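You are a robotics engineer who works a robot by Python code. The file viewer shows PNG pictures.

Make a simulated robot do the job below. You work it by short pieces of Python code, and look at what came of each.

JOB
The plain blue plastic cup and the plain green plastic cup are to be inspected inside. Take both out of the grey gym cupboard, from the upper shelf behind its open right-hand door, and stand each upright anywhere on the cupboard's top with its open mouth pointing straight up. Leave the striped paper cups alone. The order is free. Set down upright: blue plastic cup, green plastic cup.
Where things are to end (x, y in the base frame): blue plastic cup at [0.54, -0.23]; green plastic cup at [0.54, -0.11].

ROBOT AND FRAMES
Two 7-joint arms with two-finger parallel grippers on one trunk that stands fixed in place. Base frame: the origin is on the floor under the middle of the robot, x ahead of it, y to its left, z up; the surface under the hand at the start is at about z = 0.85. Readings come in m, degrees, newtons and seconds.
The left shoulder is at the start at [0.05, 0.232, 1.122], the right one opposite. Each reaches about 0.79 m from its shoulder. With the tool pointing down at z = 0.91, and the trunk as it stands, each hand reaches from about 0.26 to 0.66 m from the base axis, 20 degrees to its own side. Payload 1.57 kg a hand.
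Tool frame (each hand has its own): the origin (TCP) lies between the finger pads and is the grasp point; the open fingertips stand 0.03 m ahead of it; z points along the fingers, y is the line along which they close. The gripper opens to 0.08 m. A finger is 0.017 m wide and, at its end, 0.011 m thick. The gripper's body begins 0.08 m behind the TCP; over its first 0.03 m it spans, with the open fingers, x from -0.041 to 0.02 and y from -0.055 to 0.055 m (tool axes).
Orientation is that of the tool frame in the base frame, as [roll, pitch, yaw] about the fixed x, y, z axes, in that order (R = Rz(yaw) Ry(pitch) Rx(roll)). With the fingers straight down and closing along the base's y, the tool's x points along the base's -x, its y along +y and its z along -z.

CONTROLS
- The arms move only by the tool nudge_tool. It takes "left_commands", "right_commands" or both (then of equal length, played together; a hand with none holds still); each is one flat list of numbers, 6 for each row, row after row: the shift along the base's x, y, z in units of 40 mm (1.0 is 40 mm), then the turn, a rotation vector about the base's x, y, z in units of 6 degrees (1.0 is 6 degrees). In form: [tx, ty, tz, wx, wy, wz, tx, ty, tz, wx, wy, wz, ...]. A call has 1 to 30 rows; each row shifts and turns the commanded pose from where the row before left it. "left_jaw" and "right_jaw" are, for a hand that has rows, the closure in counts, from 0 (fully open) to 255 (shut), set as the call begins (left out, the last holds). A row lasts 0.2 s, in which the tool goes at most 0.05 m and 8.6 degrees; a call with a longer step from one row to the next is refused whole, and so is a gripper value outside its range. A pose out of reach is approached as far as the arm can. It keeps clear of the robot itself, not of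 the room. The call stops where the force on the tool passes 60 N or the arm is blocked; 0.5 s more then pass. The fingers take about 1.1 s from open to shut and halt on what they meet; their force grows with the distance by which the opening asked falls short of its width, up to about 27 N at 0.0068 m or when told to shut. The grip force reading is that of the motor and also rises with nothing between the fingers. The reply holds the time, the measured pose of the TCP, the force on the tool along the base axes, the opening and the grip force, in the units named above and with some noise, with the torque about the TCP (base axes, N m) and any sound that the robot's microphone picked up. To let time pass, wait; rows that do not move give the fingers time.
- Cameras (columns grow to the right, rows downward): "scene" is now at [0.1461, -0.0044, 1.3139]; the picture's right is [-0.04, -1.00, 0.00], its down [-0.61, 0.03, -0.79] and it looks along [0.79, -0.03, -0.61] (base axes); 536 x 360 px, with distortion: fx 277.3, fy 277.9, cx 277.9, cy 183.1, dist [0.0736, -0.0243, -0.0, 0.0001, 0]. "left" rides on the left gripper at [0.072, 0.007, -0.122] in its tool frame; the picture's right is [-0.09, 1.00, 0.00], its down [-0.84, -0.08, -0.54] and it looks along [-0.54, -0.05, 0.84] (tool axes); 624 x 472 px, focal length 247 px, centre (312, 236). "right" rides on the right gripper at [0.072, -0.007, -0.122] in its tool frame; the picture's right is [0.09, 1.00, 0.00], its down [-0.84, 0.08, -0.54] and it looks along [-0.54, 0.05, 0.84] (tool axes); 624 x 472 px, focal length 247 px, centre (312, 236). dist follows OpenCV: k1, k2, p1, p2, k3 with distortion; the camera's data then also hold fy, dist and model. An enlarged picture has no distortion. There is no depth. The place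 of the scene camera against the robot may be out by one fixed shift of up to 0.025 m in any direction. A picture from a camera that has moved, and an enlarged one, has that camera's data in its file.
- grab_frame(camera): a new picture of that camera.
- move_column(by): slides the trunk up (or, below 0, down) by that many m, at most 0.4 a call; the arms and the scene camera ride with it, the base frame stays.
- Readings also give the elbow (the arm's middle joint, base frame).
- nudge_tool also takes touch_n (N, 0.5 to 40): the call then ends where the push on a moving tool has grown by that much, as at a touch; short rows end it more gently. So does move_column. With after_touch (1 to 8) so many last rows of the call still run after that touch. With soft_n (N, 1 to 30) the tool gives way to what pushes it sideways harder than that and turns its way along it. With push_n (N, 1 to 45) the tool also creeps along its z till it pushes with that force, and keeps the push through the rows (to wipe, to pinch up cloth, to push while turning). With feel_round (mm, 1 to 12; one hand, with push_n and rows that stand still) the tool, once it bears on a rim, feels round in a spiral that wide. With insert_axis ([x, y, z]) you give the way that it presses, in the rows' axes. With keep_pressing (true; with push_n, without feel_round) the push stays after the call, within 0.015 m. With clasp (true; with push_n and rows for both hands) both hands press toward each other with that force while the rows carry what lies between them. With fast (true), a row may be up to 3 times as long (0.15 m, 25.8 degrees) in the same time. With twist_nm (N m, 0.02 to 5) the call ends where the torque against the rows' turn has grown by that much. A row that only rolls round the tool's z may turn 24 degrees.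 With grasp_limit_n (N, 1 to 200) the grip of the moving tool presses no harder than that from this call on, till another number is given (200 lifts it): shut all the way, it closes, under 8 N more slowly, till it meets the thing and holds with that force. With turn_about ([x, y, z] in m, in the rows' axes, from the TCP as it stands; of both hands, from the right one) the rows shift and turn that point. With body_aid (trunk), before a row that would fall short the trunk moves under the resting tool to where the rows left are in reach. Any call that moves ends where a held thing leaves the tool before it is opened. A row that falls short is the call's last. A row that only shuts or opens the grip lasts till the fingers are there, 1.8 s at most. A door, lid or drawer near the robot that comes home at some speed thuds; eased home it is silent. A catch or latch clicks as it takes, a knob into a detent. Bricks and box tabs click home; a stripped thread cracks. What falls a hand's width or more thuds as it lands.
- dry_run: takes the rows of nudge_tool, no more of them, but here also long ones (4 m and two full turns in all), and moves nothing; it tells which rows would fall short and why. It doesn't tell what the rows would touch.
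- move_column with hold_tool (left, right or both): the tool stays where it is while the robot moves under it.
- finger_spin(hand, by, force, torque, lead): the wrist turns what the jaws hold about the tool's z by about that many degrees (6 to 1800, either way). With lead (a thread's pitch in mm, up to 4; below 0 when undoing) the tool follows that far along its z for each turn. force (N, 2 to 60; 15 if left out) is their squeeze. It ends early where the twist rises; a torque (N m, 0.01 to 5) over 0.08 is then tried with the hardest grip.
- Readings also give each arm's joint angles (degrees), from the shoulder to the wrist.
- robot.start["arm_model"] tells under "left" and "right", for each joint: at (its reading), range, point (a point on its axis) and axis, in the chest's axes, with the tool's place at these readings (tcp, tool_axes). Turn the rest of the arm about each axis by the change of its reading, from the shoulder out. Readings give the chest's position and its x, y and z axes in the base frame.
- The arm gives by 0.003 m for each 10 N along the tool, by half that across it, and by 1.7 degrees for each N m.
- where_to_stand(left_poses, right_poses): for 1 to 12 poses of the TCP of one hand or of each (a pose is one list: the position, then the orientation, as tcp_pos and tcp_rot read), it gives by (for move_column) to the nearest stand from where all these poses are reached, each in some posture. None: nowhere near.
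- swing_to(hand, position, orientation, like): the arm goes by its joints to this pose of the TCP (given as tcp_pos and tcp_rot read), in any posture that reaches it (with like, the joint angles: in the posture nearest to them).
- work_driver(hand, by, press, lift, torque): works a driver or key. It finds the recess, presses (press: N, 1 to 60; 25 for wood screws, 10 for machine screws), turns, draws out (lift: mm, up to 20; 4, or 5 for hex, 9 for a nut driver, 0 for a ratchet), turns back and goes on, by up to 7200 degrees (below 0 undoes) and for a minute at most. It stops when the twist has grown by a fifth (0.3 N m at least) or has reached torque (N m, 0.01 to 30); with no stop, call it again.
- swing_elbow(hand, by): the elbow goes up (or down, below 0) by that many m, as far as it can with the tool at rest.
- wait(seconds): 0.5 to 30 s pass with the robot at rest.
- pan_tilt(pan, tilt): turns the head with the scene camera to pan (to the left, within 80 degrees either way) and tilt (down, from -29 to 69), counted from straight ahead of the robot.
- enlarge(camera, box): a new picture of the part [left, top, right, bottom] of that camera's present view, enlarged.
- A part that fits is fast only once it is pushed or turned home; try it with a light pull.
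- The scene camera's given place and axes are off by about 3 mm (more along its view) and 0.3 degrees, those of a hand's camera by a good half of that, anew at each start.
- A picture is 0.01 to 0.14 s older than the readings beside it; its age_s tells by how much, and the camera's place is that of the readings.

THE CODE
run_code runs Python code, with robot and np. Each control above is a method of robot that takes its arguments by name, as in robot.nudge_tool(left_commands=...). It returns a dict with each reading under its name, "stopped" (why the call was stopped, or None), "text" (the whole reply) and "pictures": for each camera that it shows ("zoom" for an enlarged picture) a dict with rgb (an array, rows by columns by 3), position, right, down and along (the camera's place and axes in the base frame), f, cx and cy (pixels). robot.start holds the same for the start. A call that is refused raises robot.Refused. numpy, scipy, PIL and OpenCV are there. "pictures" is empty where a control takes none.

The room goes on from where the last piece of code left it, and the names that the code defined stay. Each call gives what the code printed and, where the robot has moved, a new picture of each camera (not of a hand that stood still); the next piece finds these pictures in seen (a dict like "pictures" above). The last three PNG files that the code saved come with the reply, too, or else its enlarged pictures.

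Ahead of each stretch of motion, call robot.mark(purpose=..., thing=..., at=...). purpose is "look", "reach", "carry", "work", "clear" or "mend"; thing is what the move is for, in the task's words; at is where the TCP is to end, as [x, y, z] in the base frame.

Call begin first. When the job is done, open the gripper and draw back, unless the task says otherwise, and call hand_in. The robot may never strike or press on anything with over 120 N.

Request:
begin()

```text
The code runs in /workdir/runs/start0.
clock: 0.0
left_tcp_pos: [0.4651, 0.0885, 1.1324]
left_tcp_rot: [-179.9, 0.0, 179.9]
left_force: [-0.3, 0.1, -0.2]
left_ft_torque: [-0.03, -0.01, 0.03]
left_width: 0.0799
left_grip_force: 0.0
left_joint angles: [107.9, 17.4, -73.8, 72.7, 101.1, -115.2, 60.2]
left_elbow: [0.3233, 0.3017, 1.2166]
right_tcp_pos: [0.4205, -0.3828, 1.1577]
right_tcp_rot: [180.0, 0.0, 179.9]
right_force: [0.3, 0.5, -0.1]
right_ft_torque: [0.02, 0.02, -0.01]
right_width: 0.0801
right_grip_force: 0.0
right_joint angles: [-24.4, 132.1, 37.1, 80.0, 126.7, -100.6, 15.9]
right_elbow: [0.1458, -0.4416, 1.3024]
trunk travel left (down, up): [-0.291, 0.152]
chest position: [-0.0004, -0.0007, 1.1231]
chest axes: [[1.0, 0.0, 0.0], [0.0, 1.0, 0.0], [0.0, 0.0, 1.0]]
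head pan, tilt: [-2.4, 37.8]
at 0 s; pictures: scene, right, left
```

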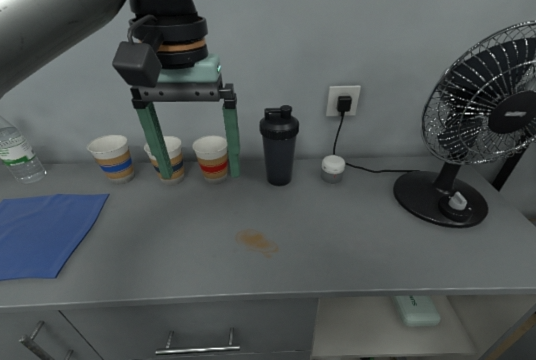

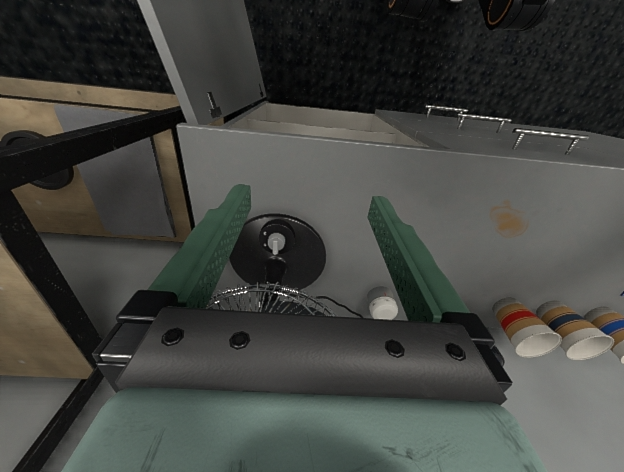

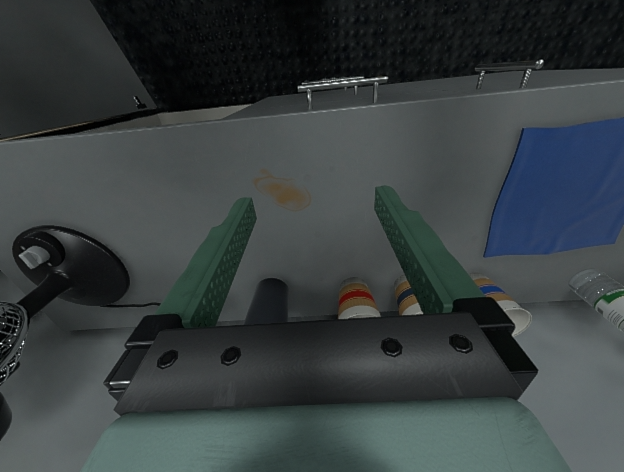

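```python
s=robot.start
for k,v in s.items():
    if k not in('pictures','text'): print(k,v)
for c,p in s['pictures'].items():
    print(c,{k:(v if k!='rgb' else v.shape) for k,v in p.items()})
r=robot.enlarge(camera='scene',box=[290,240,536,360])
print(r['text'])
```

```text
stopped None
clock 0.0
left_tcp_pos [0.4651, 0.0885, 1.1324]
left_tcp_rot [-179.9, 0.0, 179.9]
left_force [-0.3, 0.1, -0.2]
left_ft_torque [-0.03, -0.01, 0.03]
left_width 0.0799
left_grip_force 0.0
left_joint angles [107.9, 17.4, -73.8, 72.7, 101.1, -115.2, 60.2]
left_elbow [0.3233, 0.3017, 1.2166]
right_tcp_pos [0.4205, -0.3828, 1.1577]
right_tcp_rot [180.0, 0.0, 179.9]
right_force [0.3, 0.5, -0.1]
right_ft_torque [0.02, 0.02, -0.01]
right_width 0.0801
right_grip_force 0.0
right_joint angles [-24.4, 132.1, 37.1, 80.0, 126.7, -100.6, 15.9]
right_elbow [0.1458, -0.4416, 1.3024]
trunk travel left (down, up) [-0.291, 0.152]
chest position [-0.0004, -0.0007, 1.1231]
chest axes [[1.0, 0.0, 0.0], [0.0, 1.0, 0.0], [0.0, 0.0, 1.0]]
head pan, tilt [-2.4, 37.8]
arm_model {'left': {'at': [107.87, 17.4, -73.77, 72.68, 101.09, -115.17, 60.23], 'range': [[-66.0, 170.0], [-23.0, 147.0], [-147.0, 147.0], [2.0, 144.0], [-164.0, 164.0], [-115.0, 115.0], [-172.0, 172.0]], 'point': [[0.05, 0.1677, 0.0], [0.05, 0.2321, 0.0], [0.1302, 0.2585, 0.0259], [0.3212, 0.3018, 0.0933], [0.3784, 0.2414, 0.1356], [0.4655, 0.0891, 0.218], [0.4655, 0.0891, 0.163]], 'axis': [[0.0, -1.0, 0.0], [-0.3068, 0.0, 0.9518], [-0.9082, -0.2991, -0.2927], [0.3741, -0.2667, -0.8882], [-0.4495, 0.7856, -0.4252], [-0.868, -0.4966, 0.0], [0.0, 0.0, 1.0]], 'slides': [False, False, False, False, False, False, False], 'tcp': [0.4655, 0.0891, 0.008], 'tool_axes': [[-1.0, 0.0, 0.0], [0.0, 1.0, 0.0], [0.0, 0.0, -1.0]]}, 'right': {'at': [-24.4, 132.09, 37.1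, 79.98, 126.7, -100.55, 15.88], 'range': [[-66.0, 170.0], [-23.0, 147.0], [-147.0, 147.0], [2.0, 144.0], [-164.0, 164.0], [-115.0, 115.0], [-172.0, 172.0]], 'point': [[0.05, -0.1677, 0.0], [0.05, -0.2321, 0.0], [0.0745, -0.2977, 0.0539], [0.1498, -0.4425, 0.1813], [0.2383, -0.434, 0.2098], [0.4215, -0.3819, 0.2453], [0.4215, -0.3819, 0.1903]], 'axis': [[0.0, -1.0, 0.0], [-0.9107, 0.0, 0.4131], [0.2769, -0.7421, 0.6104], [-0.3048, 0.5346, 0.7882], [0.9455, 0.2691, 0.1832], [0.2737, -0.9618, 0.0], [0.0, 0.0, -1.0]], 'slides': [False, False, False, False, False, False, False], 'tcp': [0.4215, -0.3819, 0.0353], 'tool_axes': [[-1.0, -0.0001, 0.0], [-0.0001, 1.0, 0.0], [0.0, 0.0, -1.0]]}}
scene {'position': array([ 0.1461, -0.0044,  1.3139]), 'right': array([-0.0415, -0.9991,  0.    ]), 'down': array([-0.6125,  0.0255, -0.79  ]), 'along': array([ 0.7894, -0.0328, -0.613 ]), 'f': 277.3, 'cx': 277.9, 'cy': 183.1, 'fy': 277.9, 'dist': array([ 0.0736, -0.0243, -0.    ,  0.0001,  0.    ]), 'model': 'radial', 'age_s': 0.045, 'rgb': (360, 536, 3)}
right {'position': array([ 0.3511, -0.3887,  1.2798]), 'right': array([-9.260e-02,  9.957e-01, -2.000e-04]), 'down': array([0.8372, 0.0779, 0.5413]), 'along': array([ 0.539 ,  0.05  , -0.8409]), 'f': 247.3, 'cx': 312.0, 'cy': 236.0, 'age_s': 0.023, 'rgb': (472, 624, 3)}
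left {'position': array([0.393 , 0.0952, 1.2525]), 'right': array([9.140e-02, 9.959e-01, 2.000e-04]), 'down': array([ 0.8361, -0.0769,  0.5431]), 'along': array([ 0.5409, -0.0495, -0.8397]), 'f': 247.3, 'cx': 312.0, 'cy': 236.0, 'age_s': 0.042, 'rgb': (472, 624, 3)}
2.28 times; it has an f, cx and cy of its own
at 0 s; pictures: 002_zoom.png
```

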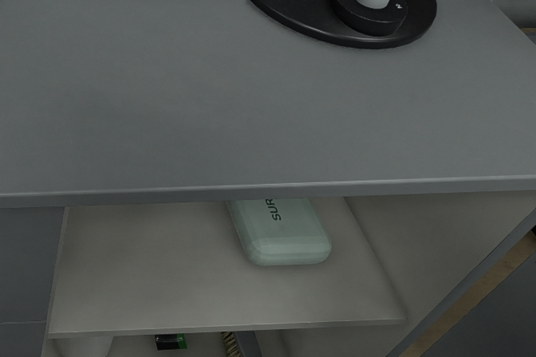

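```python
import cv2
from PIL import Image, ImageDraw
from scipy.spatial.transform import Rotation as Rot
np.set_printoptions(precision=4,suppress=True)
def ray(p,u,v):
    if 'dist' in p and p.get('dist') is not None:
        K=np.array([[p['f'],0,p['cx']],[0,p.get('fy',p['f']),p['cy']],[0,0,1]])
        x,y=cv2.undistortPoints(np.array([[[u,v]]],float),K,np.array(p['dist'],float))[0,0]
    else:
        x=(u-p['cx'])/p['f'];y=(v-p['cy'])/p.get('fy',p['f'])
    d=np.array(p['along'])+x*np.array(p['right'])+y*np.array(p['down'])
    return np.array(p['position']),d/np.linalg.norm(d)
def hit(p,u,v,ax,val):
    o,d=ray(p,u,v);return o+d*(val-o[ax])/d[ax]
def proj(p,X):
    X=np.atleast_2d(X)-np.array(p['position'])
    c=np.stack([X@np.array(p['right']),X@np.array(p['down']),X@np.array(p['along'])],1)
    x=c[:,0]/c[:,2];y=c[:,1]/c[:,2]
    if p.get('dist') is not None:
        k=p['dist'];r2=x*x+y*y;g=1+k[0]*r2+k[1]*r2*r2;x=x*g;y=y*g
    return np.stack([p['cx']+p['f']*x,p['cy']+p.get('fy',p['f'])*y],1)
def tri(*rays):
    A=np.zeros((3,3));b=np.zeros(3)
    for o,d in rays:
        M=np.eye(3)-np.outer(d,d);A+=M;b+=M@o
    X=np.linalg.solve(A,b)
    return X,[float(np.linalg.norm(np.cross(X-o,d))) for o,d in rays]
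P0=s['pictures'];Z0=r['pictures']['zoom']
sc=P0['scene']
for uv in [(0,308),(318,292),(535,288),(300,160),(470,160)]: print(uv,hit(sc,*uv,2,0.85))
for uv in [(178,125),(400,145),(623,168)]: print('R',uv,hit(P0['right'],*uv,2,0.85))
for uv in [(0,142),(300,113),(623,82)]: print('L',uv,hit(P0['left'],*uv,2,0.85))
print('stain',tri(ray(sc,255,240),ray(P0['right'],508,220),ray(P0['left'],287,194)))
def big(p,box,k,name,gain=1.0):
    im=Image.fromarray(np.clip(p['rgb'].astype(float)*gain,0,255).astype(np.uint8)).crop(box);im=im.resize((int(im.width*k),int(im.height*k)),Image.BICUBIC);im.save(name)
r2=robot.enlarge(camera='right',box=[130,0,430,200]);Z1=r2['pictures']['zoom']
r2=robot.enlarge(camera='left',box=[0,0,300,200]);Z2=r2['pictures']['zoom']
```

```text
(0, 308) [0.4228 0.4497 0.85  ]
(318, 292) [ 0.4219 -0.088   0.85  ]
(535, 288) [ 0.4209 -0.4737  0.85  ]
(300, 160) [ 0.8554 -0.1014  0.85  ]
(470, 160) [ 0.8311 -0.6021  0.85  ]
R (178, 125) [ 0.4357 -0.5967  0.85  ]
R (400, 145) [ 0.4329 -0.2335  0.85  ]
R (623, 168) [0.4346 0.1673 0.85  ]
L (0, 142) [ 0.4345 -0.3959  0.85  ]
L (300, 113) [0.4367 0.0736 0.85  ]
L (623, 82) [0.4392 0.5227 0.85  ]
stain (array([0.5622, 0.0325, 0.8356]), [0.004036370168127318, 0.0029717712304292653, 0.004992087769060344])
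at 0 s; pictures: 003_zoom.png, 004_zoom.png
```

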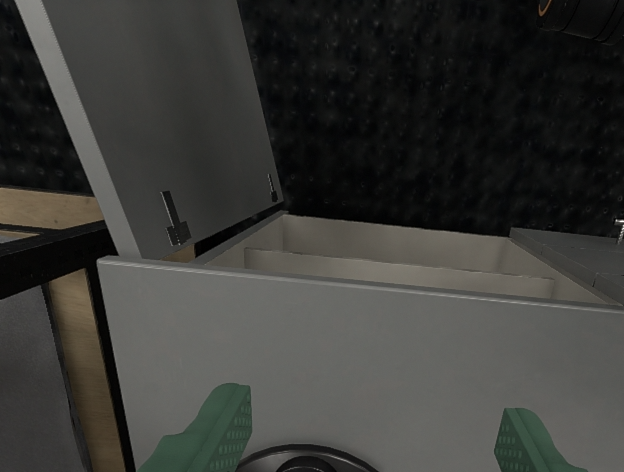

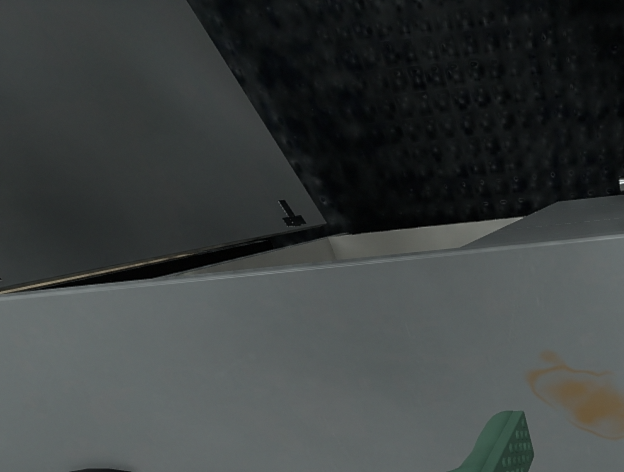

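```python
print('shelf R corner',tri(ray(Z0,405,319),ray(Z1,245,250)))
print('shelf L corner',tri(ray(Z0,49,334),ray(Z1,553,279)))
print('bottom R corner',tri(ray(Z2,329,235),ray(Z1,285,215)))
print('hinge',tri(ray(Z2,295,221),ray(Z1,274,197)))
A=robot.enlarge(camera='scene',box=[180,90,360,270])['pictures']['zoom']
B=robot.enlarge(camera='right',box=[420,100,624,370])['pictures']['zoom']
C=robot.enlarge(camera='left',box=[220,60,440,330])['pictures']['zoom']
```

```text
shelf R corner (array([ 0.4813, -0.5811,  0.4273]), [0.0033123293112154177, 0.003312329311215253])
shelf L corner (array([ 0.4755, -0.1122,  0.4472]), [0.0032671127224649303, 0.0032671127224648843])
bottom R corner (array([ 0.4649, -0.5726,  0.0773]), [0.00022892436068928197, 0.00022892436068923798])
hinge (array([ 0.43  , -0.5811,  0.1569]), [0.0012873429225256595, 0.0012873429225256916])
at 0 s; pictures: 005_zoom.png, 006_zoom.png, 007_zoom.png
```

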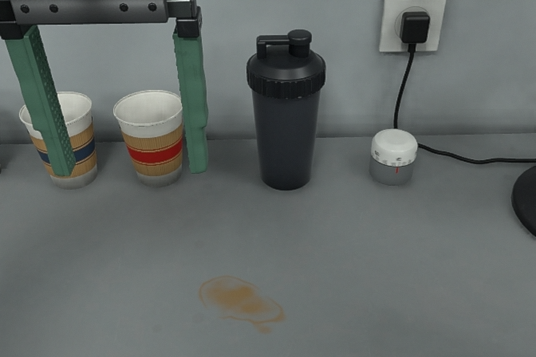

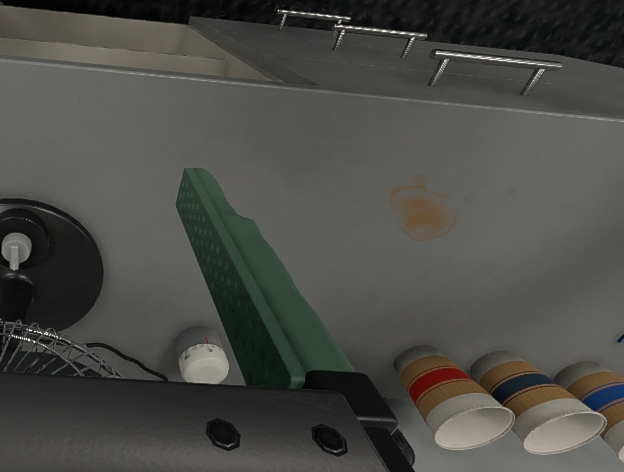

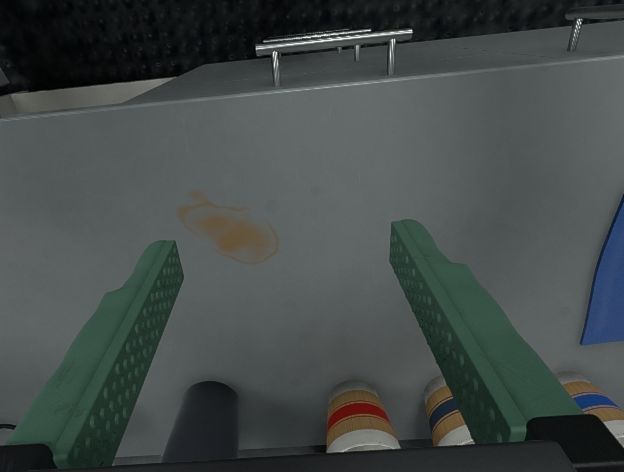

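```python
X,e=tri(ray(B,420,179),ray(C,196,195));print('stain drop',X,e)
print(proj(A,X),(265,330))
X1,e=tri(ray(B,432,52),ray(C,257,49));print('handle R end',X1,e)
X2,e=tri(ray(B,562,66),ray(C,412,34));print('handle L end',X2,e)
print(proj(sc,[X1,X2]))
D=robot.enlarge(camera='scene',box=[370,140,536,250])['pictures']['zoom']
E=robot.enlarge(camera='right',box=[210,190,350,300])['pictures']['zoom']
F=robot.enlarge(camera='left',box=[0,210,140,320])['pictures']['zoom']
```

```text
stain drop [0.5186 0.0026 0.8466] [0.0005954634479536693, 0.0005954634479536]
[[262.0181 319.8682]] (265, 330)
handle R end [0.4091 0.0675 0.6901] [0.001069747910895788, 0.0010697479108958486]
handle L end [0.4098 0.2375 0.6957] [0.001745847212031989, 0.0017458472120319612]
[[238.0003 344.3589]
 [153.1182 347.9698]]
at 0 s; pictures: 008_zoom.png, 009_zoom.png, 010_zoom.png
```

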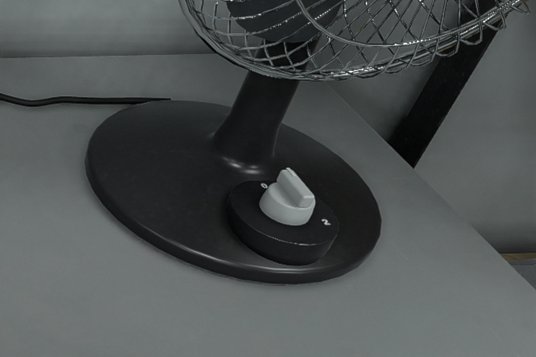

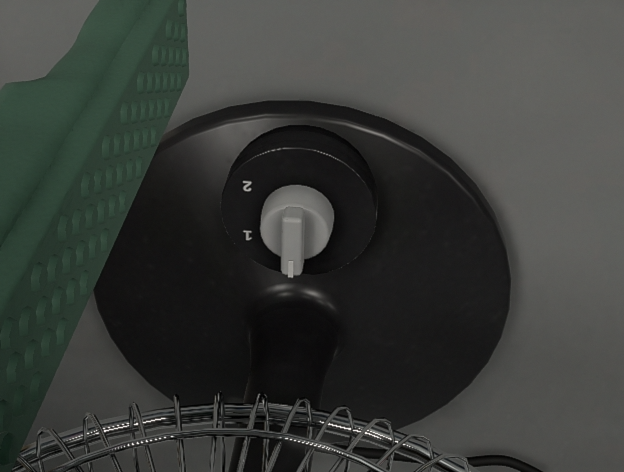

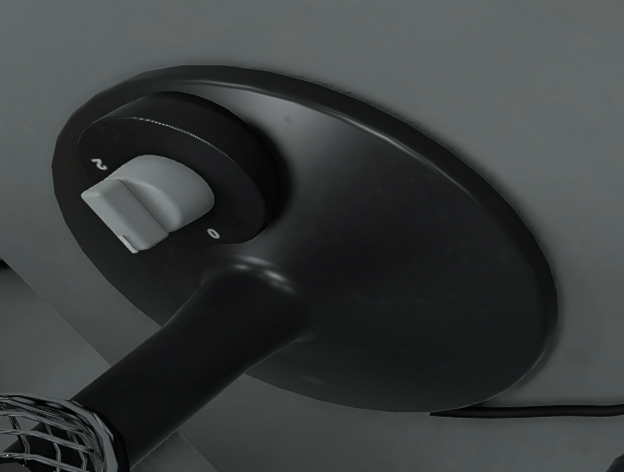

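```python
G=robot.enlarge(camera='scene',box=[130,270,265,360])['pictures']['zoom']
H=robot.enlarge(camera='scene',box=[100,60,280,200])['pictures']['zoom']
I=robot.enlarge(camera='right',box=[0,0,320,240])['pictures']['zoom']
```

```text
at 0 s; pictures: 011_zoom.png, 012_zoom.png, 013_zoom.png
```

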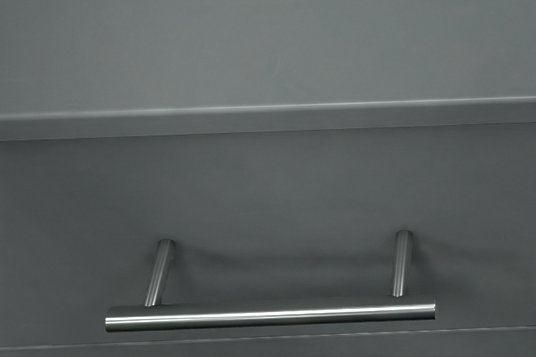

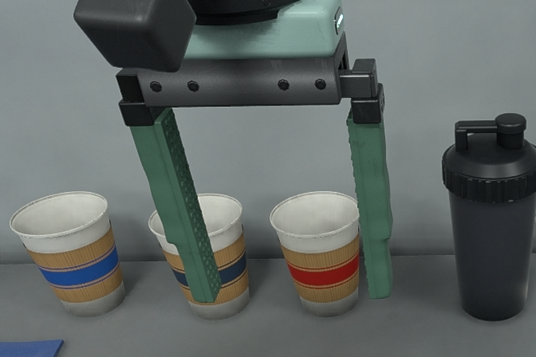

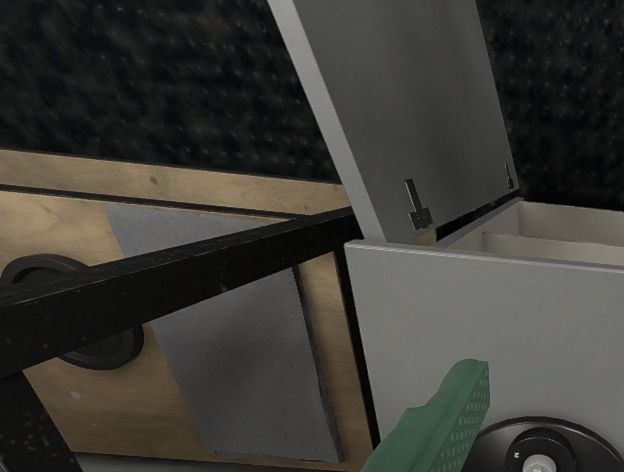

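```python
X3,e=tri(ray(E,247,186),ray(F,99,164));print('2',X3,e)
obs=[(A,(265,330),X),(G,(435,311),X1),(G,(106,319),X2),(D,(326,222),X3),
 (H,(206,301),np.array([0.4651,0.0885+0.0455,1.1024])),(H,(379,296),np.array([0.4651,0.0885-0.0455,1.1024]))]
rs=[(Xw,ray(p,*uv)[1]) for p,uv,Xw in obs]
O,e=tri(*rs);print(O,O-sc['position'],e)
O,e=tri(*rs[:4]);print(O,O-sc['position'],e)
OFF=tri(*rs)[0]-sc['position']
def fix(p):
    q=dict(p);q['position']=np.array(p['position'])+OFF;return q
print('shelf R corner',tri(ray(fix(Z0),405,319),ray(Z1,245,250)))
print('shelf L corner',tri(ray(fix(Z0),49,334),ray(Z1,553,279)))
for uv in [(0,308),(318,292),(535,288)]: print(uv,hit(fix(sc),*uv,2,0.848))
print('door top',hit(I,270,0,2,0.82),hit(I,291,0,2,0.82),hit(I,385,240,2,0.82),hit(I,363,238,2,0.82))
print('top underside',hit(fix(Z0),300,197,0,0.435),hit(fix(Z0),300,184,0,0.435))
print('left wall',hit(fix(Z0),66,208,0,0.455),hit(fix(Z0),46,335,0,0.455))
for uv in [(250,264),(330,262)]: print('box',hit(fix(Z0),*uv,2,0.45))
```

```text
2 [ 0.6072 -0.4544  0.8849] [0.0005924186738498369, 0.0005924186738499374]
[ 0.1496 -0.0023  1.3293] [0.0035 0.0021 0.0154] [0.001971682972024666, 0.0022685566758942626, 0.0024889298449136967, 0.003755394722146036, 0.004396543700162846, 0.0035743131362179145]
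[ 0.1497 -0.0012  1.3256] [0.0036 0.0032 0.0117] [0.0004660937744018554, 0.0011344292566768518, 0.0011701962270748644, 0.0020916245169434193]
shelf R corner (array([ 0.4798, -0.5749,  0.4506]), [0.0010101184446239804, 0.0010101184446241985])
shelf L corner (array([ 0.478 , -0.1126,  0.4547]), [0.0007708530801240813, 0.0007708530801241876])
(0, 308) [0.4366 0.4689 0.848 ]
(318, 292) [ 0.4357 -0.0891  0.848 ]
(535, 288) [ 0.4347 -0.4892  0.848 ]
door top [ 0.2851 -0.6336  0.82  ] [ 0.2837 -0.6189  0.82  ] [ 0.4355 -0.5775  0.82  ] [ 0.4356 -0.5964  0.82  ]
top underside [ 0.435  -0.2942  0.8305] [ 0.435  -0.2877  0.8508]
left wall [ 0.455  -0.0995  0.7924] [ 0.455  -0.101   0.5153]
box [ 0.557  -0.4027  0.45  ]
box [ 0.5551 -0.5145  0.45  ]
at 0 s; pictures: none, as the robot has not moved
```

```python
OFF=np.array([0.0036,0.003,0.0125])
AM=s['arm_model']
def fk(hand,q,chest):
    m=AM[hand];R=np.eye(3);t=np.zeros(3);pts=[];axs=[]
    for i in range(7):
        a=np.array(m['axis'][i]);a=a/np.linalg.norm(a);p=np.array(m['point'][i])
        pts.append(R@p+t);axs.append(R@a)
        Ri=Rot.from_rotvec(a*np.radians(q[i]-m['at'][i])).as_matrix()
        t=R@(p-Ri@p)+t;R=R@Ri
    return R@np.array(m['tcp'])+t+chest, R@np.array(m['tool_axes']).T, np.array(pts)+chest, np.array(axs)
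def Rm(rpy): return Rot.from_euler('xyz',rpy,degrees=True).as_matrix()
def rpy(R): return Rot.from_matrix(R).as_euler('xyz',degrees=True)
def rows(p0,R0,poses):
    out=[];p=np.array(p0,float);R=R0
    for p1,R1 in poses:
        out+=list((np.array(p1)-p)/0.04)+list(np.degrees(Rot.from_matrix(R1@R.T).as_rotvec())/6)
        p=np.array(p1,float);R=R1
    return [float(x) for x in out]
def line(p0,R0,p1,R1,n):
    w=Rot.from_matrix(R1@R0.T).as_rotvec()
    return [(np.array(p0)+(np.array(p1)-np.array(p0))*k/n,Rot.from_rotvec(w*k/n).as_matrix()@R0) for k in range(1,n+1)]
RD=np.diag([-1.,1,-1])
pl=np.array(s['left_tcp_pos']);pr=np.array(s['right_tcp_pos'])
d=robot.dry_run(left_commands=rows(pl,RD,line(pl,RD,[0.33,0.25,1.13],RD,8)))
print(d)
RH=Rot.from_euler('y',-90,degrees=True).as_matrix()@RD
print(RH)
d=robot.dry_run(right_commands=rows(pr,RD,line(pr,RD,[0.37,-0.33,0.85],RH,14)))
print(d['text'])
```

```text
{'stopped': None, 'text': 'every row is in reach', 'every row is in reach': '', 'pictures': {}}
[[-0.  0.  1.]
 [ 0.  1.  0.]
 [-1.  0. -0.]]
right hand would fall short: row 9, 10, 11, 12, 13, 14 (row 9: joint 4 at its end (1 is at the shoulder); short by 0.024 m and 7.0 degrees; another posture of the arm reaches the last pose; with body_aid the robot looks for a place from which the rows are in reach)
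at 0 s; pictures: scene
```

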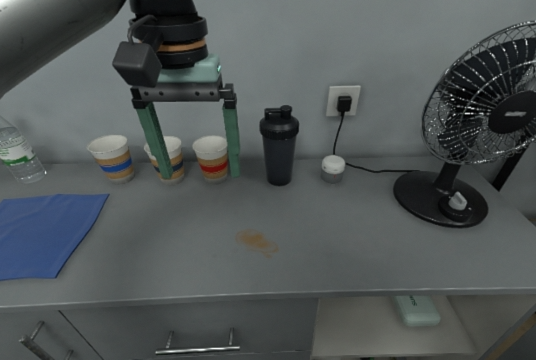

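```python
robot.mark(purpose='reach',thing='plastic cups on the upper shelf',at=[0.42,-0.383,0.958])
r=robot.move_column(by=-0.2);print(r['text'])
S1=fix(robot.grab_frame(camera='scene')['pictures']['scene'])
Z3=fix(robot.enlarge(camera='scene',box=[290,190,530,350])['pictures']['zoom'])
```

```text
clock: 3.0
left_tcp_pos: [0.4662, 0.0896, 0.9315]
left_tcp_rot: [-179.9, 0.0, 179.9]
left_force: [0.1, 0.6, 0.3]
left_ft_torque: [-0.03, 0.03, -0.05]
left_width: 0.0799
left_grip_force: 0.0
left_joint angles: [108.2, 17.3, -74.0, 72.4, 101.3, -115.2, 60.1]
left_elbow: [0.3224, 0.3017, 1.0156]
right_tcp_pos: [0.421, -0.3819, 0.9589]
right_tcp_rot: [180.0, 0.0, 179.9]
right_force: [0.7, 0.7, 0.2]
right_ft_torque: [-0.01, 0.02, 0.01]
right_width: 0.0801
right_grip_force: 0.0
right_joint angles: [-24.3, 132.2, 37.2, 79.7, 126.8, -100.8, 15.8]
right_elbow: [0.1474, -0.4451, 1.1045]
trunk travel left (down, up): [-0.091, 0.352]
chest position: [-0.0005, 0.0003, 0.9207]
chest axes: [[1.0, 0.0, 0.0], [0.0, 1.0, 0.0], [0.0, 0.0, 1.0]]
head pan, tilt: [-2.4, 37.8]
at 3 s; pictures: scene, right, left, 019_zoom.png
```

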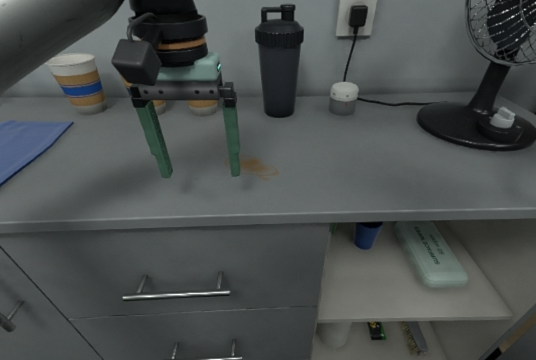

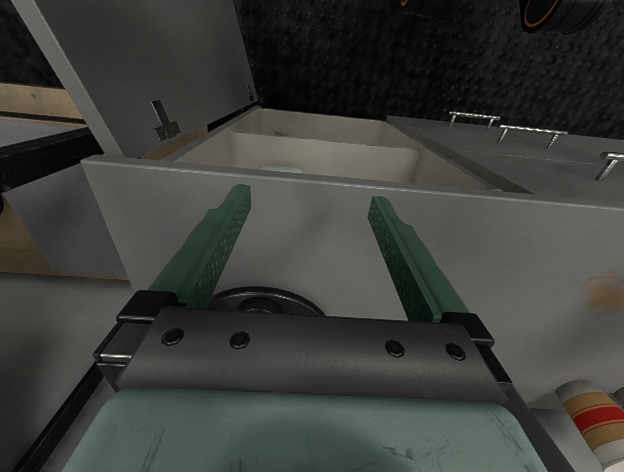

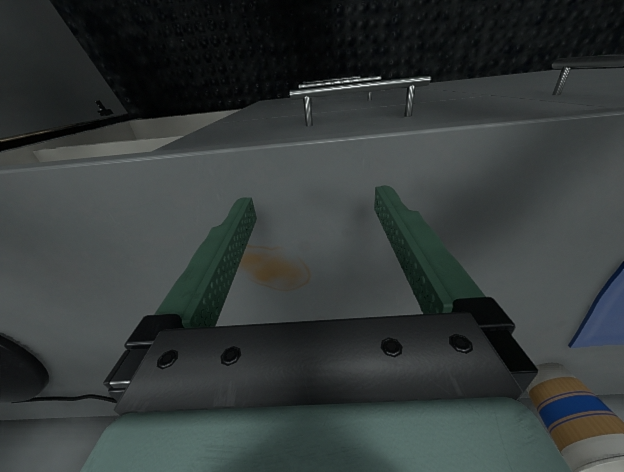

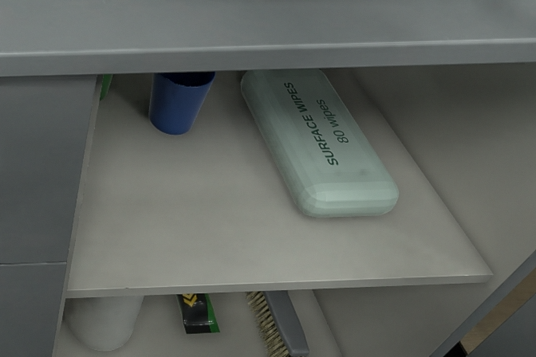

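```python
Z4=fix(robot.enlarge(camera='scene',box=[315,205,405,265])['pictures']['zoom'])
big(Z4,(0,0,536,360),2,'a.png',1.8)
R1=seen['right'];L1=seen['left']
Z5=robot.enlarge(camera='right',box=[200,90,520,220])['pictures']['zoom']
big(Z5,(0,0,624,472),2,'b.png',1.5)
print(tri(ray(Z3,494,275),ray(fix(Z0),405,319),ray(Z1,245,250),ray(R1,233,132)))
print(tri(ray(Z3,66,291),ray(fix(Z0),49,334),ray(Z1,553,279),ray(R1,420,150)))
print(hit(Z3,172,134,2,0.452),hit(Z3,102,99,2,0.452))
```

```text
(array([ 0.4768, -0.5694,  0.4579]), [0.0035348611558420344, 0.001971716433645512, 0.004118195270674168, 0.004903857505694852])
(array([ 0.4784, -0.1107,  0.4526]), [0.001955624261590989, 0.0006103087162535086, 0.0016791619393950908, 0.0008346292195685163])
[ 0.683  -0.2819  0.452 ] [ 0.748 -0.201  0.452]
at 3 s; pictures: a.png, b.png
```

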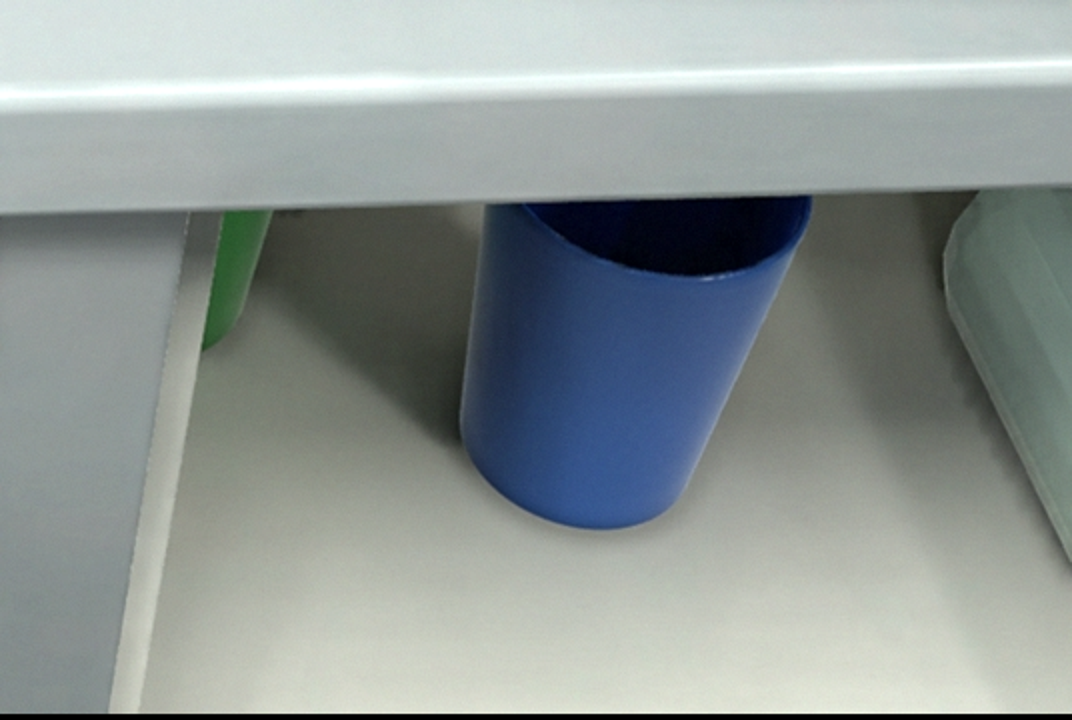

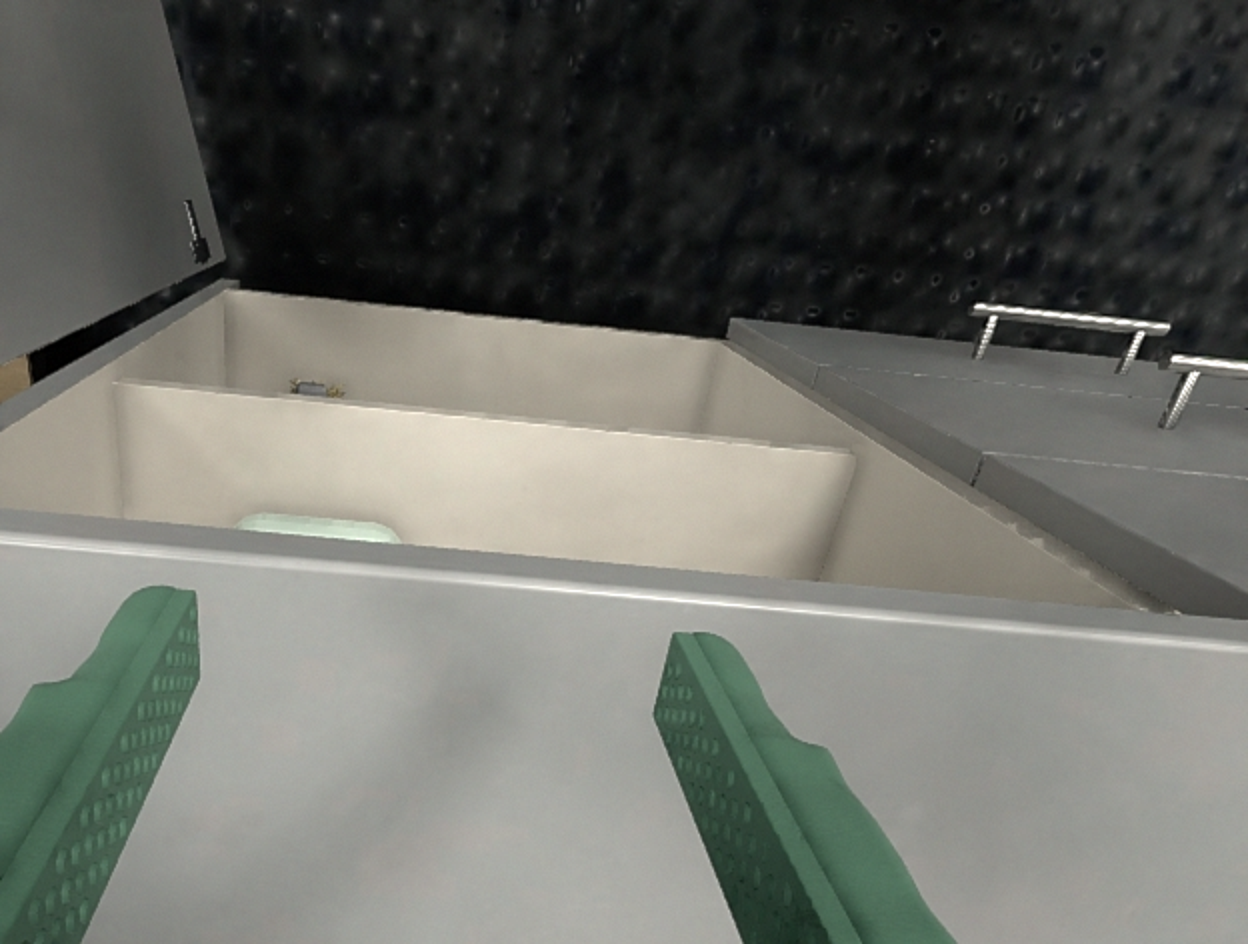

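```python
from scipy.optimize import least_squares
TH=np.linspace(0,2*np.pi,361)
def circ(x,y,z,r): return np.stack([x+r*np.cos(TH),y+r*np.sin(TH),np.full_like(TH,z)],1)
def dpoly(P,q):
    a=P[:-1];b=P[1:];ab=b-a;t=np.clip(((q-a)*ab).sum(1)/np.maximum((ab*ab).sum(1),1e-12),0,1)
    return np.linalg.norm(a+ab*t[:,None]-q,axis=1).min()
def cupres(p,par,z0,base=(),rim=(),side=()):
    x,y,rb,rt,h=par
    Bp=proj(p,circ(x,y,z0,rb));Tp=proj(p,circ(x,y,z0+h,rt))
    res=[dpoly(Bp,np.array(q)) for q in base]+[dpoly(Tp,np.array(q)) for q in rim]
    if len(side):
        from scipy.spatial import ConvexHull
        allp=np.vstack([Bp,Tp]);hv=ConvexHull(allp).vertices;Hh=allp[np.r_[hv,hv[0]]]
        res+=[dpoly(Hh,np.array(q)) for q in side]
    return res
bb=np.array([(462,435),(480,476),(530,515),(600,530),(660,515),(682,490)])/2
br=np.array([(522,205),(580,252),(650,275),(710,280),(770,262),(805,231),(813,200)])/2
bs=np.array([(486,207),(474,310),(462,410),(795,248),(740,368),(690,474)])/2
o=least_squares(lambda v:cupres(Z4,v,0.453,bb,br,bs),[0.71,-0.285,0.028,0.036,0.11]);print(o.x,o.cost)
print([hit(Z4,u/2,v/2,2,0.453) for u,v in[(203,351),(222,338),(240,315)]])
o2=least_squares(lambda v:cupres(Z4,[v[0],v[1],*o.x[2:]],0.453,np.array([(203,351),(222,339),(238,318)])/2,(),np.array([(272,212),(256,266)])/2),[0.77,-0.19]);print(o2.x,o2.cost)
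print('wipes',[hit(Z3,u,v,2,0.47) for u,v in[(241,88),(298,205),(398,195)]])
```

```text
[ 0.7084 -0.2869  0.0286  0.0371  0.1011] 1.0548156809344114
[array([ 0.7437, -0.1969,  0.453 ]), array([ 0.748 , -0.2029,  0.453 ]), array([ 0.756 , -0.2094,  0.453 ])]
[ 0.7691 -0.1839] 0.0789802899806416
wipes [array([ 0.7441, -0.3932,  0.47  ]), array([ 0.5602, -0.3918,  0.47  ]), array([ 0.5684, -0.5157,  0.47  ])]
at 3 s; pictures: none, as the robot has not moved
```

```python
def RT(pitch,yaw,roll=0):
    # tool pointing ahead, pitched down by pitch, camera below for roll 0
    return Rot.from_euler('z',yaw,degrees=True).as_matrix()@Rot.from_euler('y',pitch-90,degrees=True).as_matrix()@RD@Rot.from_euler('z',roll,degrees=True).as_matrix()
LIM=np.array(AM['right']['range'])
def ik(p,R,chest,q0,elbow=None,we=0.05,wq=1e-4,hand='right'):
    def f(q):
        t,Rr,pts,_=fk(hand,q,chest)
        e=[(t-p)*10,Rot.from_matrix(Rr@R.T).as_rotvec()*2,(q-q0)*wq]
        if elbow is not None: e.append((pts[3]-elbow)*we)
        return np.concatenate(e)
    o=least_squares(f,np.clip(q0,LIM[:,0]+.1,LIM[:,1]-.1),bounds=(LIM[:,0],LIM[:,1]))
    t,Rr,pts,_=fk(hand,o.x,chest)
    return o.x,np.linalg.norm(t-p),np.degrees(Rot.from_matrix(Rr@R.T).magnitude()),pts
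qn=np.array(r['right_joint angles']);ch=np.array(r['chest position'])
print(fk('right',qn,ch)[0],fk('right',qn,ch)[2][3])
for q4 in (2,10,20,30,60,120,135,144):
    q=qn.copy();q[3]=q4;pts=fk('right',q,ch)[2];print(q4,np.linalg.norm(pts[5]-pts[1]))
chl=np.array([0,0,0.831])
np.set_printoptions(precision=3,suppress=True,linewidth=160)
seq=[([0.757,-0.185,0.52],25,4),([0.705,-0.287,0.515],30,0),([0.55,-0.29,0.58],30,5),([0.42,-0.31,0.66],30,25),([0.37,-0.32,0.76],30,40),([0.37,-0.32,0.86],30,40),([0.38,-0.32,0.95],30,40),([0.54,-0.23,0.915],30,30),([0.54,-0.11,0.915],25,35)]
for q0 in ([60,10,60,30,100,-10,0],[60,10,60,30,-80,10,0]):
    q=np.array(q0,float)
    for p,pi,ya in seq:
        q,e1,e2,pts=ik(np.array(p),RT(pi,ya),chl,q,elbow=np.array([0.1,-0.6,0.8]))
        print(p,pi,ya,q.round(0),round(e1,4),round(e2,1),pts[3],pts[5])
    print()
```

```text
[ 0.4208 -0.3816  0.9581] [ 0.1491 -0.4418  1.1026]
2 0.5799866637877872
10 0.5806663705874002
20 0.5775397839349271
30 0.5700189720438139
60 0.5218285692953165
120 0.32452564750342544
135 0.2589203005221756
144 0.2173689203223314
[0.757, -0.185, 0.52] 25 4 [ 51.   5. -28.  36.   3. -20.  24.] 0.0 0.0 [ 0.291 -0.248  0.661] [ 0.567 -0.198  0.609]
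[0.705, -0.287, 0.515] 30 0 [ 53.  33. -63.  60.  17. -28.  52.] 0.0 0.0 [ 0.26  -0.378  0.683] [ 0.523 -0.287  0.62 ]
[0.55, -0.29, 0.58] 30 5 [ 49.  65. -70. 112.  11. -42.  71.] 0.0 0.0 [ 0.16  -0.492  0.745] [ 0.369 -0.306  0.685]
[0.42, -0.31, 0.66] 30 25 [ 40. 102. -62. 134.  37. -13.  50.] 0.0 0.0 [ 0.028 -0.524  0.872] [ 0.255 -0.387  0.765]
[0.37, -0.32, 0.76] 30 40 [ 35. 126. -47. 131.  -3.  25. 100.] 0.0 0.0 [-0.031 -0.479  0.971] [ 0.231 -0.437  0.865]
[0.37, -0.32, 0.86] 30 40 [ 67. 112. -43. 125. -44.  49. 154.] 0.0 0.0 [-0.033 -0.511  0.883] [ 0.231 -0.437  0.965]
[0.38, -0.32, 0.95] 30 40 [ 42.  96.   3. 112. -54.  70. 171.] 0.0 0.0 [ 0.043 -0.525  0.869] [ 0.241 -0.437  1.055]
[0.54, -0.23, 0.915] 30 30 [-15. 135.  25. 103. -40.  25. 172.] 0.0 0.0 [ 0.121 -0.436  1.033] [ 0.383 -0.321  1.02 ]
[0.54, -0.11, 0.915] 25 35 [-21. 147.  31. 106. -32.  10. 172.] 0.0038 2.3 [ 0.155 -0.384  1.061] [ 0.389 -0.23   1.002]

[0.757, -0.185, 0.52] 25 4 [ 51.   4. -24.  36.   3. -20.  20.] 0.0 0.0 [ 0.289 -0.243  0.659] [ 0.567 -0.198  0.609]
[0.705, -0.287, 0.515] 30 0 [ 52.  33. -61.  60.  17. -29.  51.] 0.0 0.0 [ 0.258 -0.376  0.68 ] [ 0.523 -0.287  0.62 ]
[0.55, -0.29, 0.58] 30 5 [ 48.  65. -69. 112.  12. -42.  71.] 0.0 0.0 [ 0.159 -0.491  0.742] [ 0.369 -0.306  0.685]
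[0.42, -0.31, 0.66] 30 25 [ 40. 102. -61. 134.  36. -13.  50.] 0.0 0.0 [ 0.028 -0.524  0.872] [ 0.255 -0.387  0.765]
[0.37, -0.32, 0.76] 30 40 [ 35. 126. -47. 131.  -3.  25. 100.] 0.0 0.0 [-0.031 -0.479  0.971] [ 0.231 -0.437  0.865]
[0.37, -0.32, 0.86] 30 40 [ 67. 112. -43. 125. -44.  49. 154.] 0.0 0.0 [-0.033 -0.511  0.883] [ 0.231 -0.437  0.965]
[0.38, -0.32, 0.95] 30 40 [ 42.  96.   3. 112. -54.  70. 171.] 0.0 0.0 [ 0.043 -0.525  0.869] [ 0.241 -0.437  1.055]
[0.54, -0.23, 0.915] 30 30 [-15. 135.  25. 103. -40.  25. 172.] 0.0 0.0 [ 0.121 -0.436  1.033] [ 0.383 -0.321  1.02 ]
[0.54, -0.11, 0.915] 25 35 [-21. 147.  31. 106. -32.  10. 172.] 0.0038 2.3 [ 0.155 -0.384  1.061] [ 0.389 -0.23   1.002]
at 3 s; pictures: none, as the robot has not moved
```

```python
from scipy.interpolate import PchipInterpolator
def path(keys,step=0.035,ang=6.0,n=None,ease=True):
    # keys: x,y,z,pitch,yaw ; smooth curve sampled evenly
    K=np.array(keys,float)
    def dist(a,b): return max(np.linalg.norm(a[:3]-b[:3])/step,np.degrees(Rot.from_matrix(RT(*a[3:])@RT(*b[3:]).T).magnitude())/ang)
    t=np.r_[0,np.cumsum([dist(K[i],K[i+1]) for i in range(len(K)-1)])]
    f=PchipInterpolator(t,K);tt=np.linspace(0,t[-1],200);Q=f(tt)
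    L=np.r_[0,np.cumsum([dist(Q[i],Q[i+1]) for i in range(199)])]
    if n is None: n=int(np.ceil(L[-1]))+(1 if ease else 0)
    w=np.ones(n)
    if ease and n>=3: w[0]=0.55;w[-1]=0.45
    u=np.cumsum(w)/w.sum()*L[-1]
    Q=f(np.interp(u,L,tt))
    return [(q[:3],RT(*q[3:])) for q in Q]
def cur(r,h='right'): return np.array(r[h+'_tcp_pos']),Rm(r[h+'_tcp_rot'])
p0,R0=cur(r)
dz=0.091
c={
'a':[[*p0,90,0],[0.375,-0.38,0.88,78,0],[0.375,-0.36,0.77,60,0],[0.42,-0.32,0.68,42,5],[0.55,-0.295,0.56+dz,33,3],[0.705,-0.287,0.515+dz,30,0]],
'b':[[*p0,90,0],[0.375,-0.37,0.88,75,10],[0.375,-0.34,0.77,55,20],[0.42,-0.31,0.68,38,18],[0.55,-0.295,0.56+dz,32,8],[0.705,-0.287,0.515+dz,30,0]],
}
for k,v in c.items():
    P=path(v);print(k,len(P),robot.dry_run(right_commands=rows(p0,R0,P))['text'])
```

```text
a 19 every row is in reach
b 20 every row is in reach
at 3 s; pictures: scene
```

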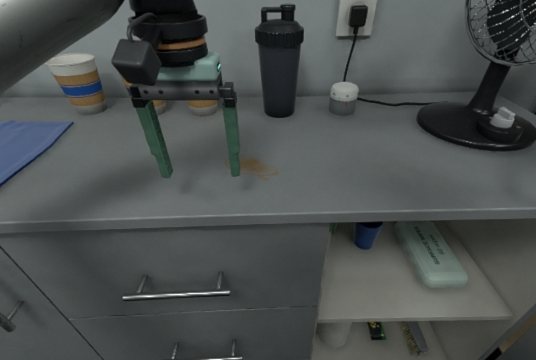

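```python
def show(r,h='right'):
    print('stopped',r['stopped'])
    for k in ['tcp_pos','tcp_rot','force','ft_torque','width','grip_force','joint angles','elbow']: print(h,k,r[h+'_'+k])
    print('chest',r['chest position'],'clock',r['clock'],r['trunk travel left (down, up)'])
    print([l for l in r['text'].split('\n') if not l.startswith(('left_','right_','chest','clock','trunk','head'))])
P=path([[*p0,90,0],[0.375,-0.37,0.88,76,6],[0.375,-0.345,0.78,57,13],[0.42,-0.31,0.69,38,12]])
pl,Rl=cur(r,'left');n=len(P)
u=(1-np.cos(np.pi*np.arange(1,n+1)/n))/2
PL=[(pl+(np.array([0.33,0.18,0.94])-pl)*k,Rl) for k in u]
rc=rows(p0,R0,P);lc=rows(pl,Rl,PL)
d=robot.dry_run(right_commands=rc,left_commands=lc)['text'];print(n,d)
if d.startswith('every'):
    robot.mark(purpose='reach',thing='blue plastic cup',at=[0.42,-0.31,0.60])
    r=robot.nudge_tool(right_commands=rc,left_commands=lc);show(r);show(r,'left')
    if r['stopped'] is None and r['left_tcp_pos'][0]<0.35:
        r=robot.move_column(by=r['trunk travel left (down, up)'][0]+0.001);show(r)
```

```text
11 every row is in reach
stopped None
right tcp_pos [0.4202, -0.3124, 0.6864]
right tcp_rot [-179.9, 52.1, -167.4]
right force [-0.3, 0.5, -0.1]
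right ft_torque [-0.01, -0.01, -0.02]
right width 0.0801
right grip_force 0.1
right joint angles [-18.6, 47.8, 12.5, 134.5, 40.4, -58.7, 15.2]
right elbow [0.005, -0.4507, 0.7309]
chest [-0.0005, 0.0003, 0.9211] clock 5.7 [-0.091, 0.352]
["left joints allow a turn about the tool's z of: [240.0, -130.0]", "right joints allow a turn about the tool's z of: [140.0, -230.0]"]
stopped None
left tcp_pos [0.3298, 0.1797, 0.9407]
left tcp_rot [-179.9, 0.0, 179.9]
left force [0.0, -0.1, 0.5]
left ft_torque [0.02, 0.0, 0.0]
left width 0.0799
left grip_force 0.1
left joint angles [126.0, 45.5, -86.1, 110.1, 125.2, -107.6, 71.2]
left elbow [0.2265, 0.4285, 1.0556]
chest [-0.0005, 0.0003, 0.9211] clock 5.7 [-0.091, 0.352]
["left joints allow a turn about the tool's z of: [240.0, -130.0]", "right joints allow a turn about the tool's z of: [140.0, -230.0]"]
stopped None
right tcp_pos [0.4209, -0.3114, 0.5971]
right tcp_rot [-179.9, 52.1, -167.4]
right force [0.0, -0.4, 0.2]
right ft_torque [-0.01, -0.03, -0.01]
right width 0.0801
right grip_force 0.1
right joint angles [-18.6, 48.2, 12.4, 134.5, 40.4, -58.5, 15.6]
right elbow [0.0065, -0.4565, 0.6429]
chest [-0.0014, 0.0003, 0.8318] clock 7.3 [-0.001, 0.442]
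[]
at 7 s; pictures: scene, right, left
```

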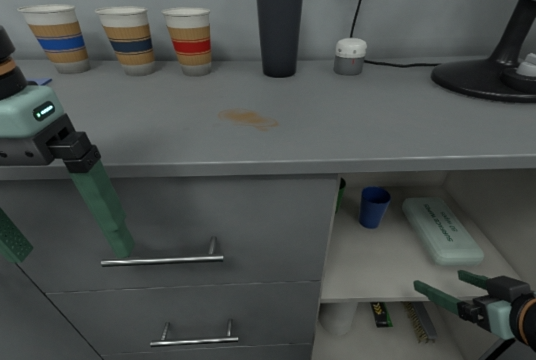

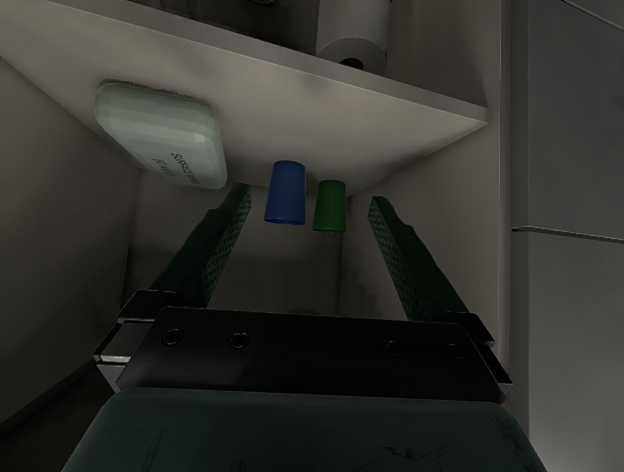

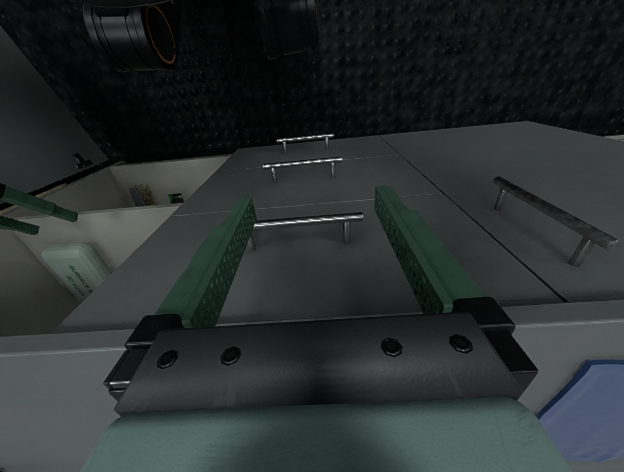

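```python
R2=seen['right']
Z6=robot.enlarge(camera='right',box=[245,150,365,240])['pictures']['zoom']
Z7=fix(robot.enlarge(camera='scene',box=[320,170,410,230])['pictures']['zoom'])
big(Z6,(0,0,624,472),2,'a.png',2.6);big(Z7,(0,0,536,360),2,'b.png',2.2)
print(tri(ray(Z3,66,291),ray(R1,420,150),ray(R2,487,124)))
```

```text
(array([ 0.479, -0.11 ,  0.456]), [0.0017779826064016591, 0.0018803740086173627, 0.002327188375594472])
at 7 s; pictures: a.png, b.png
```

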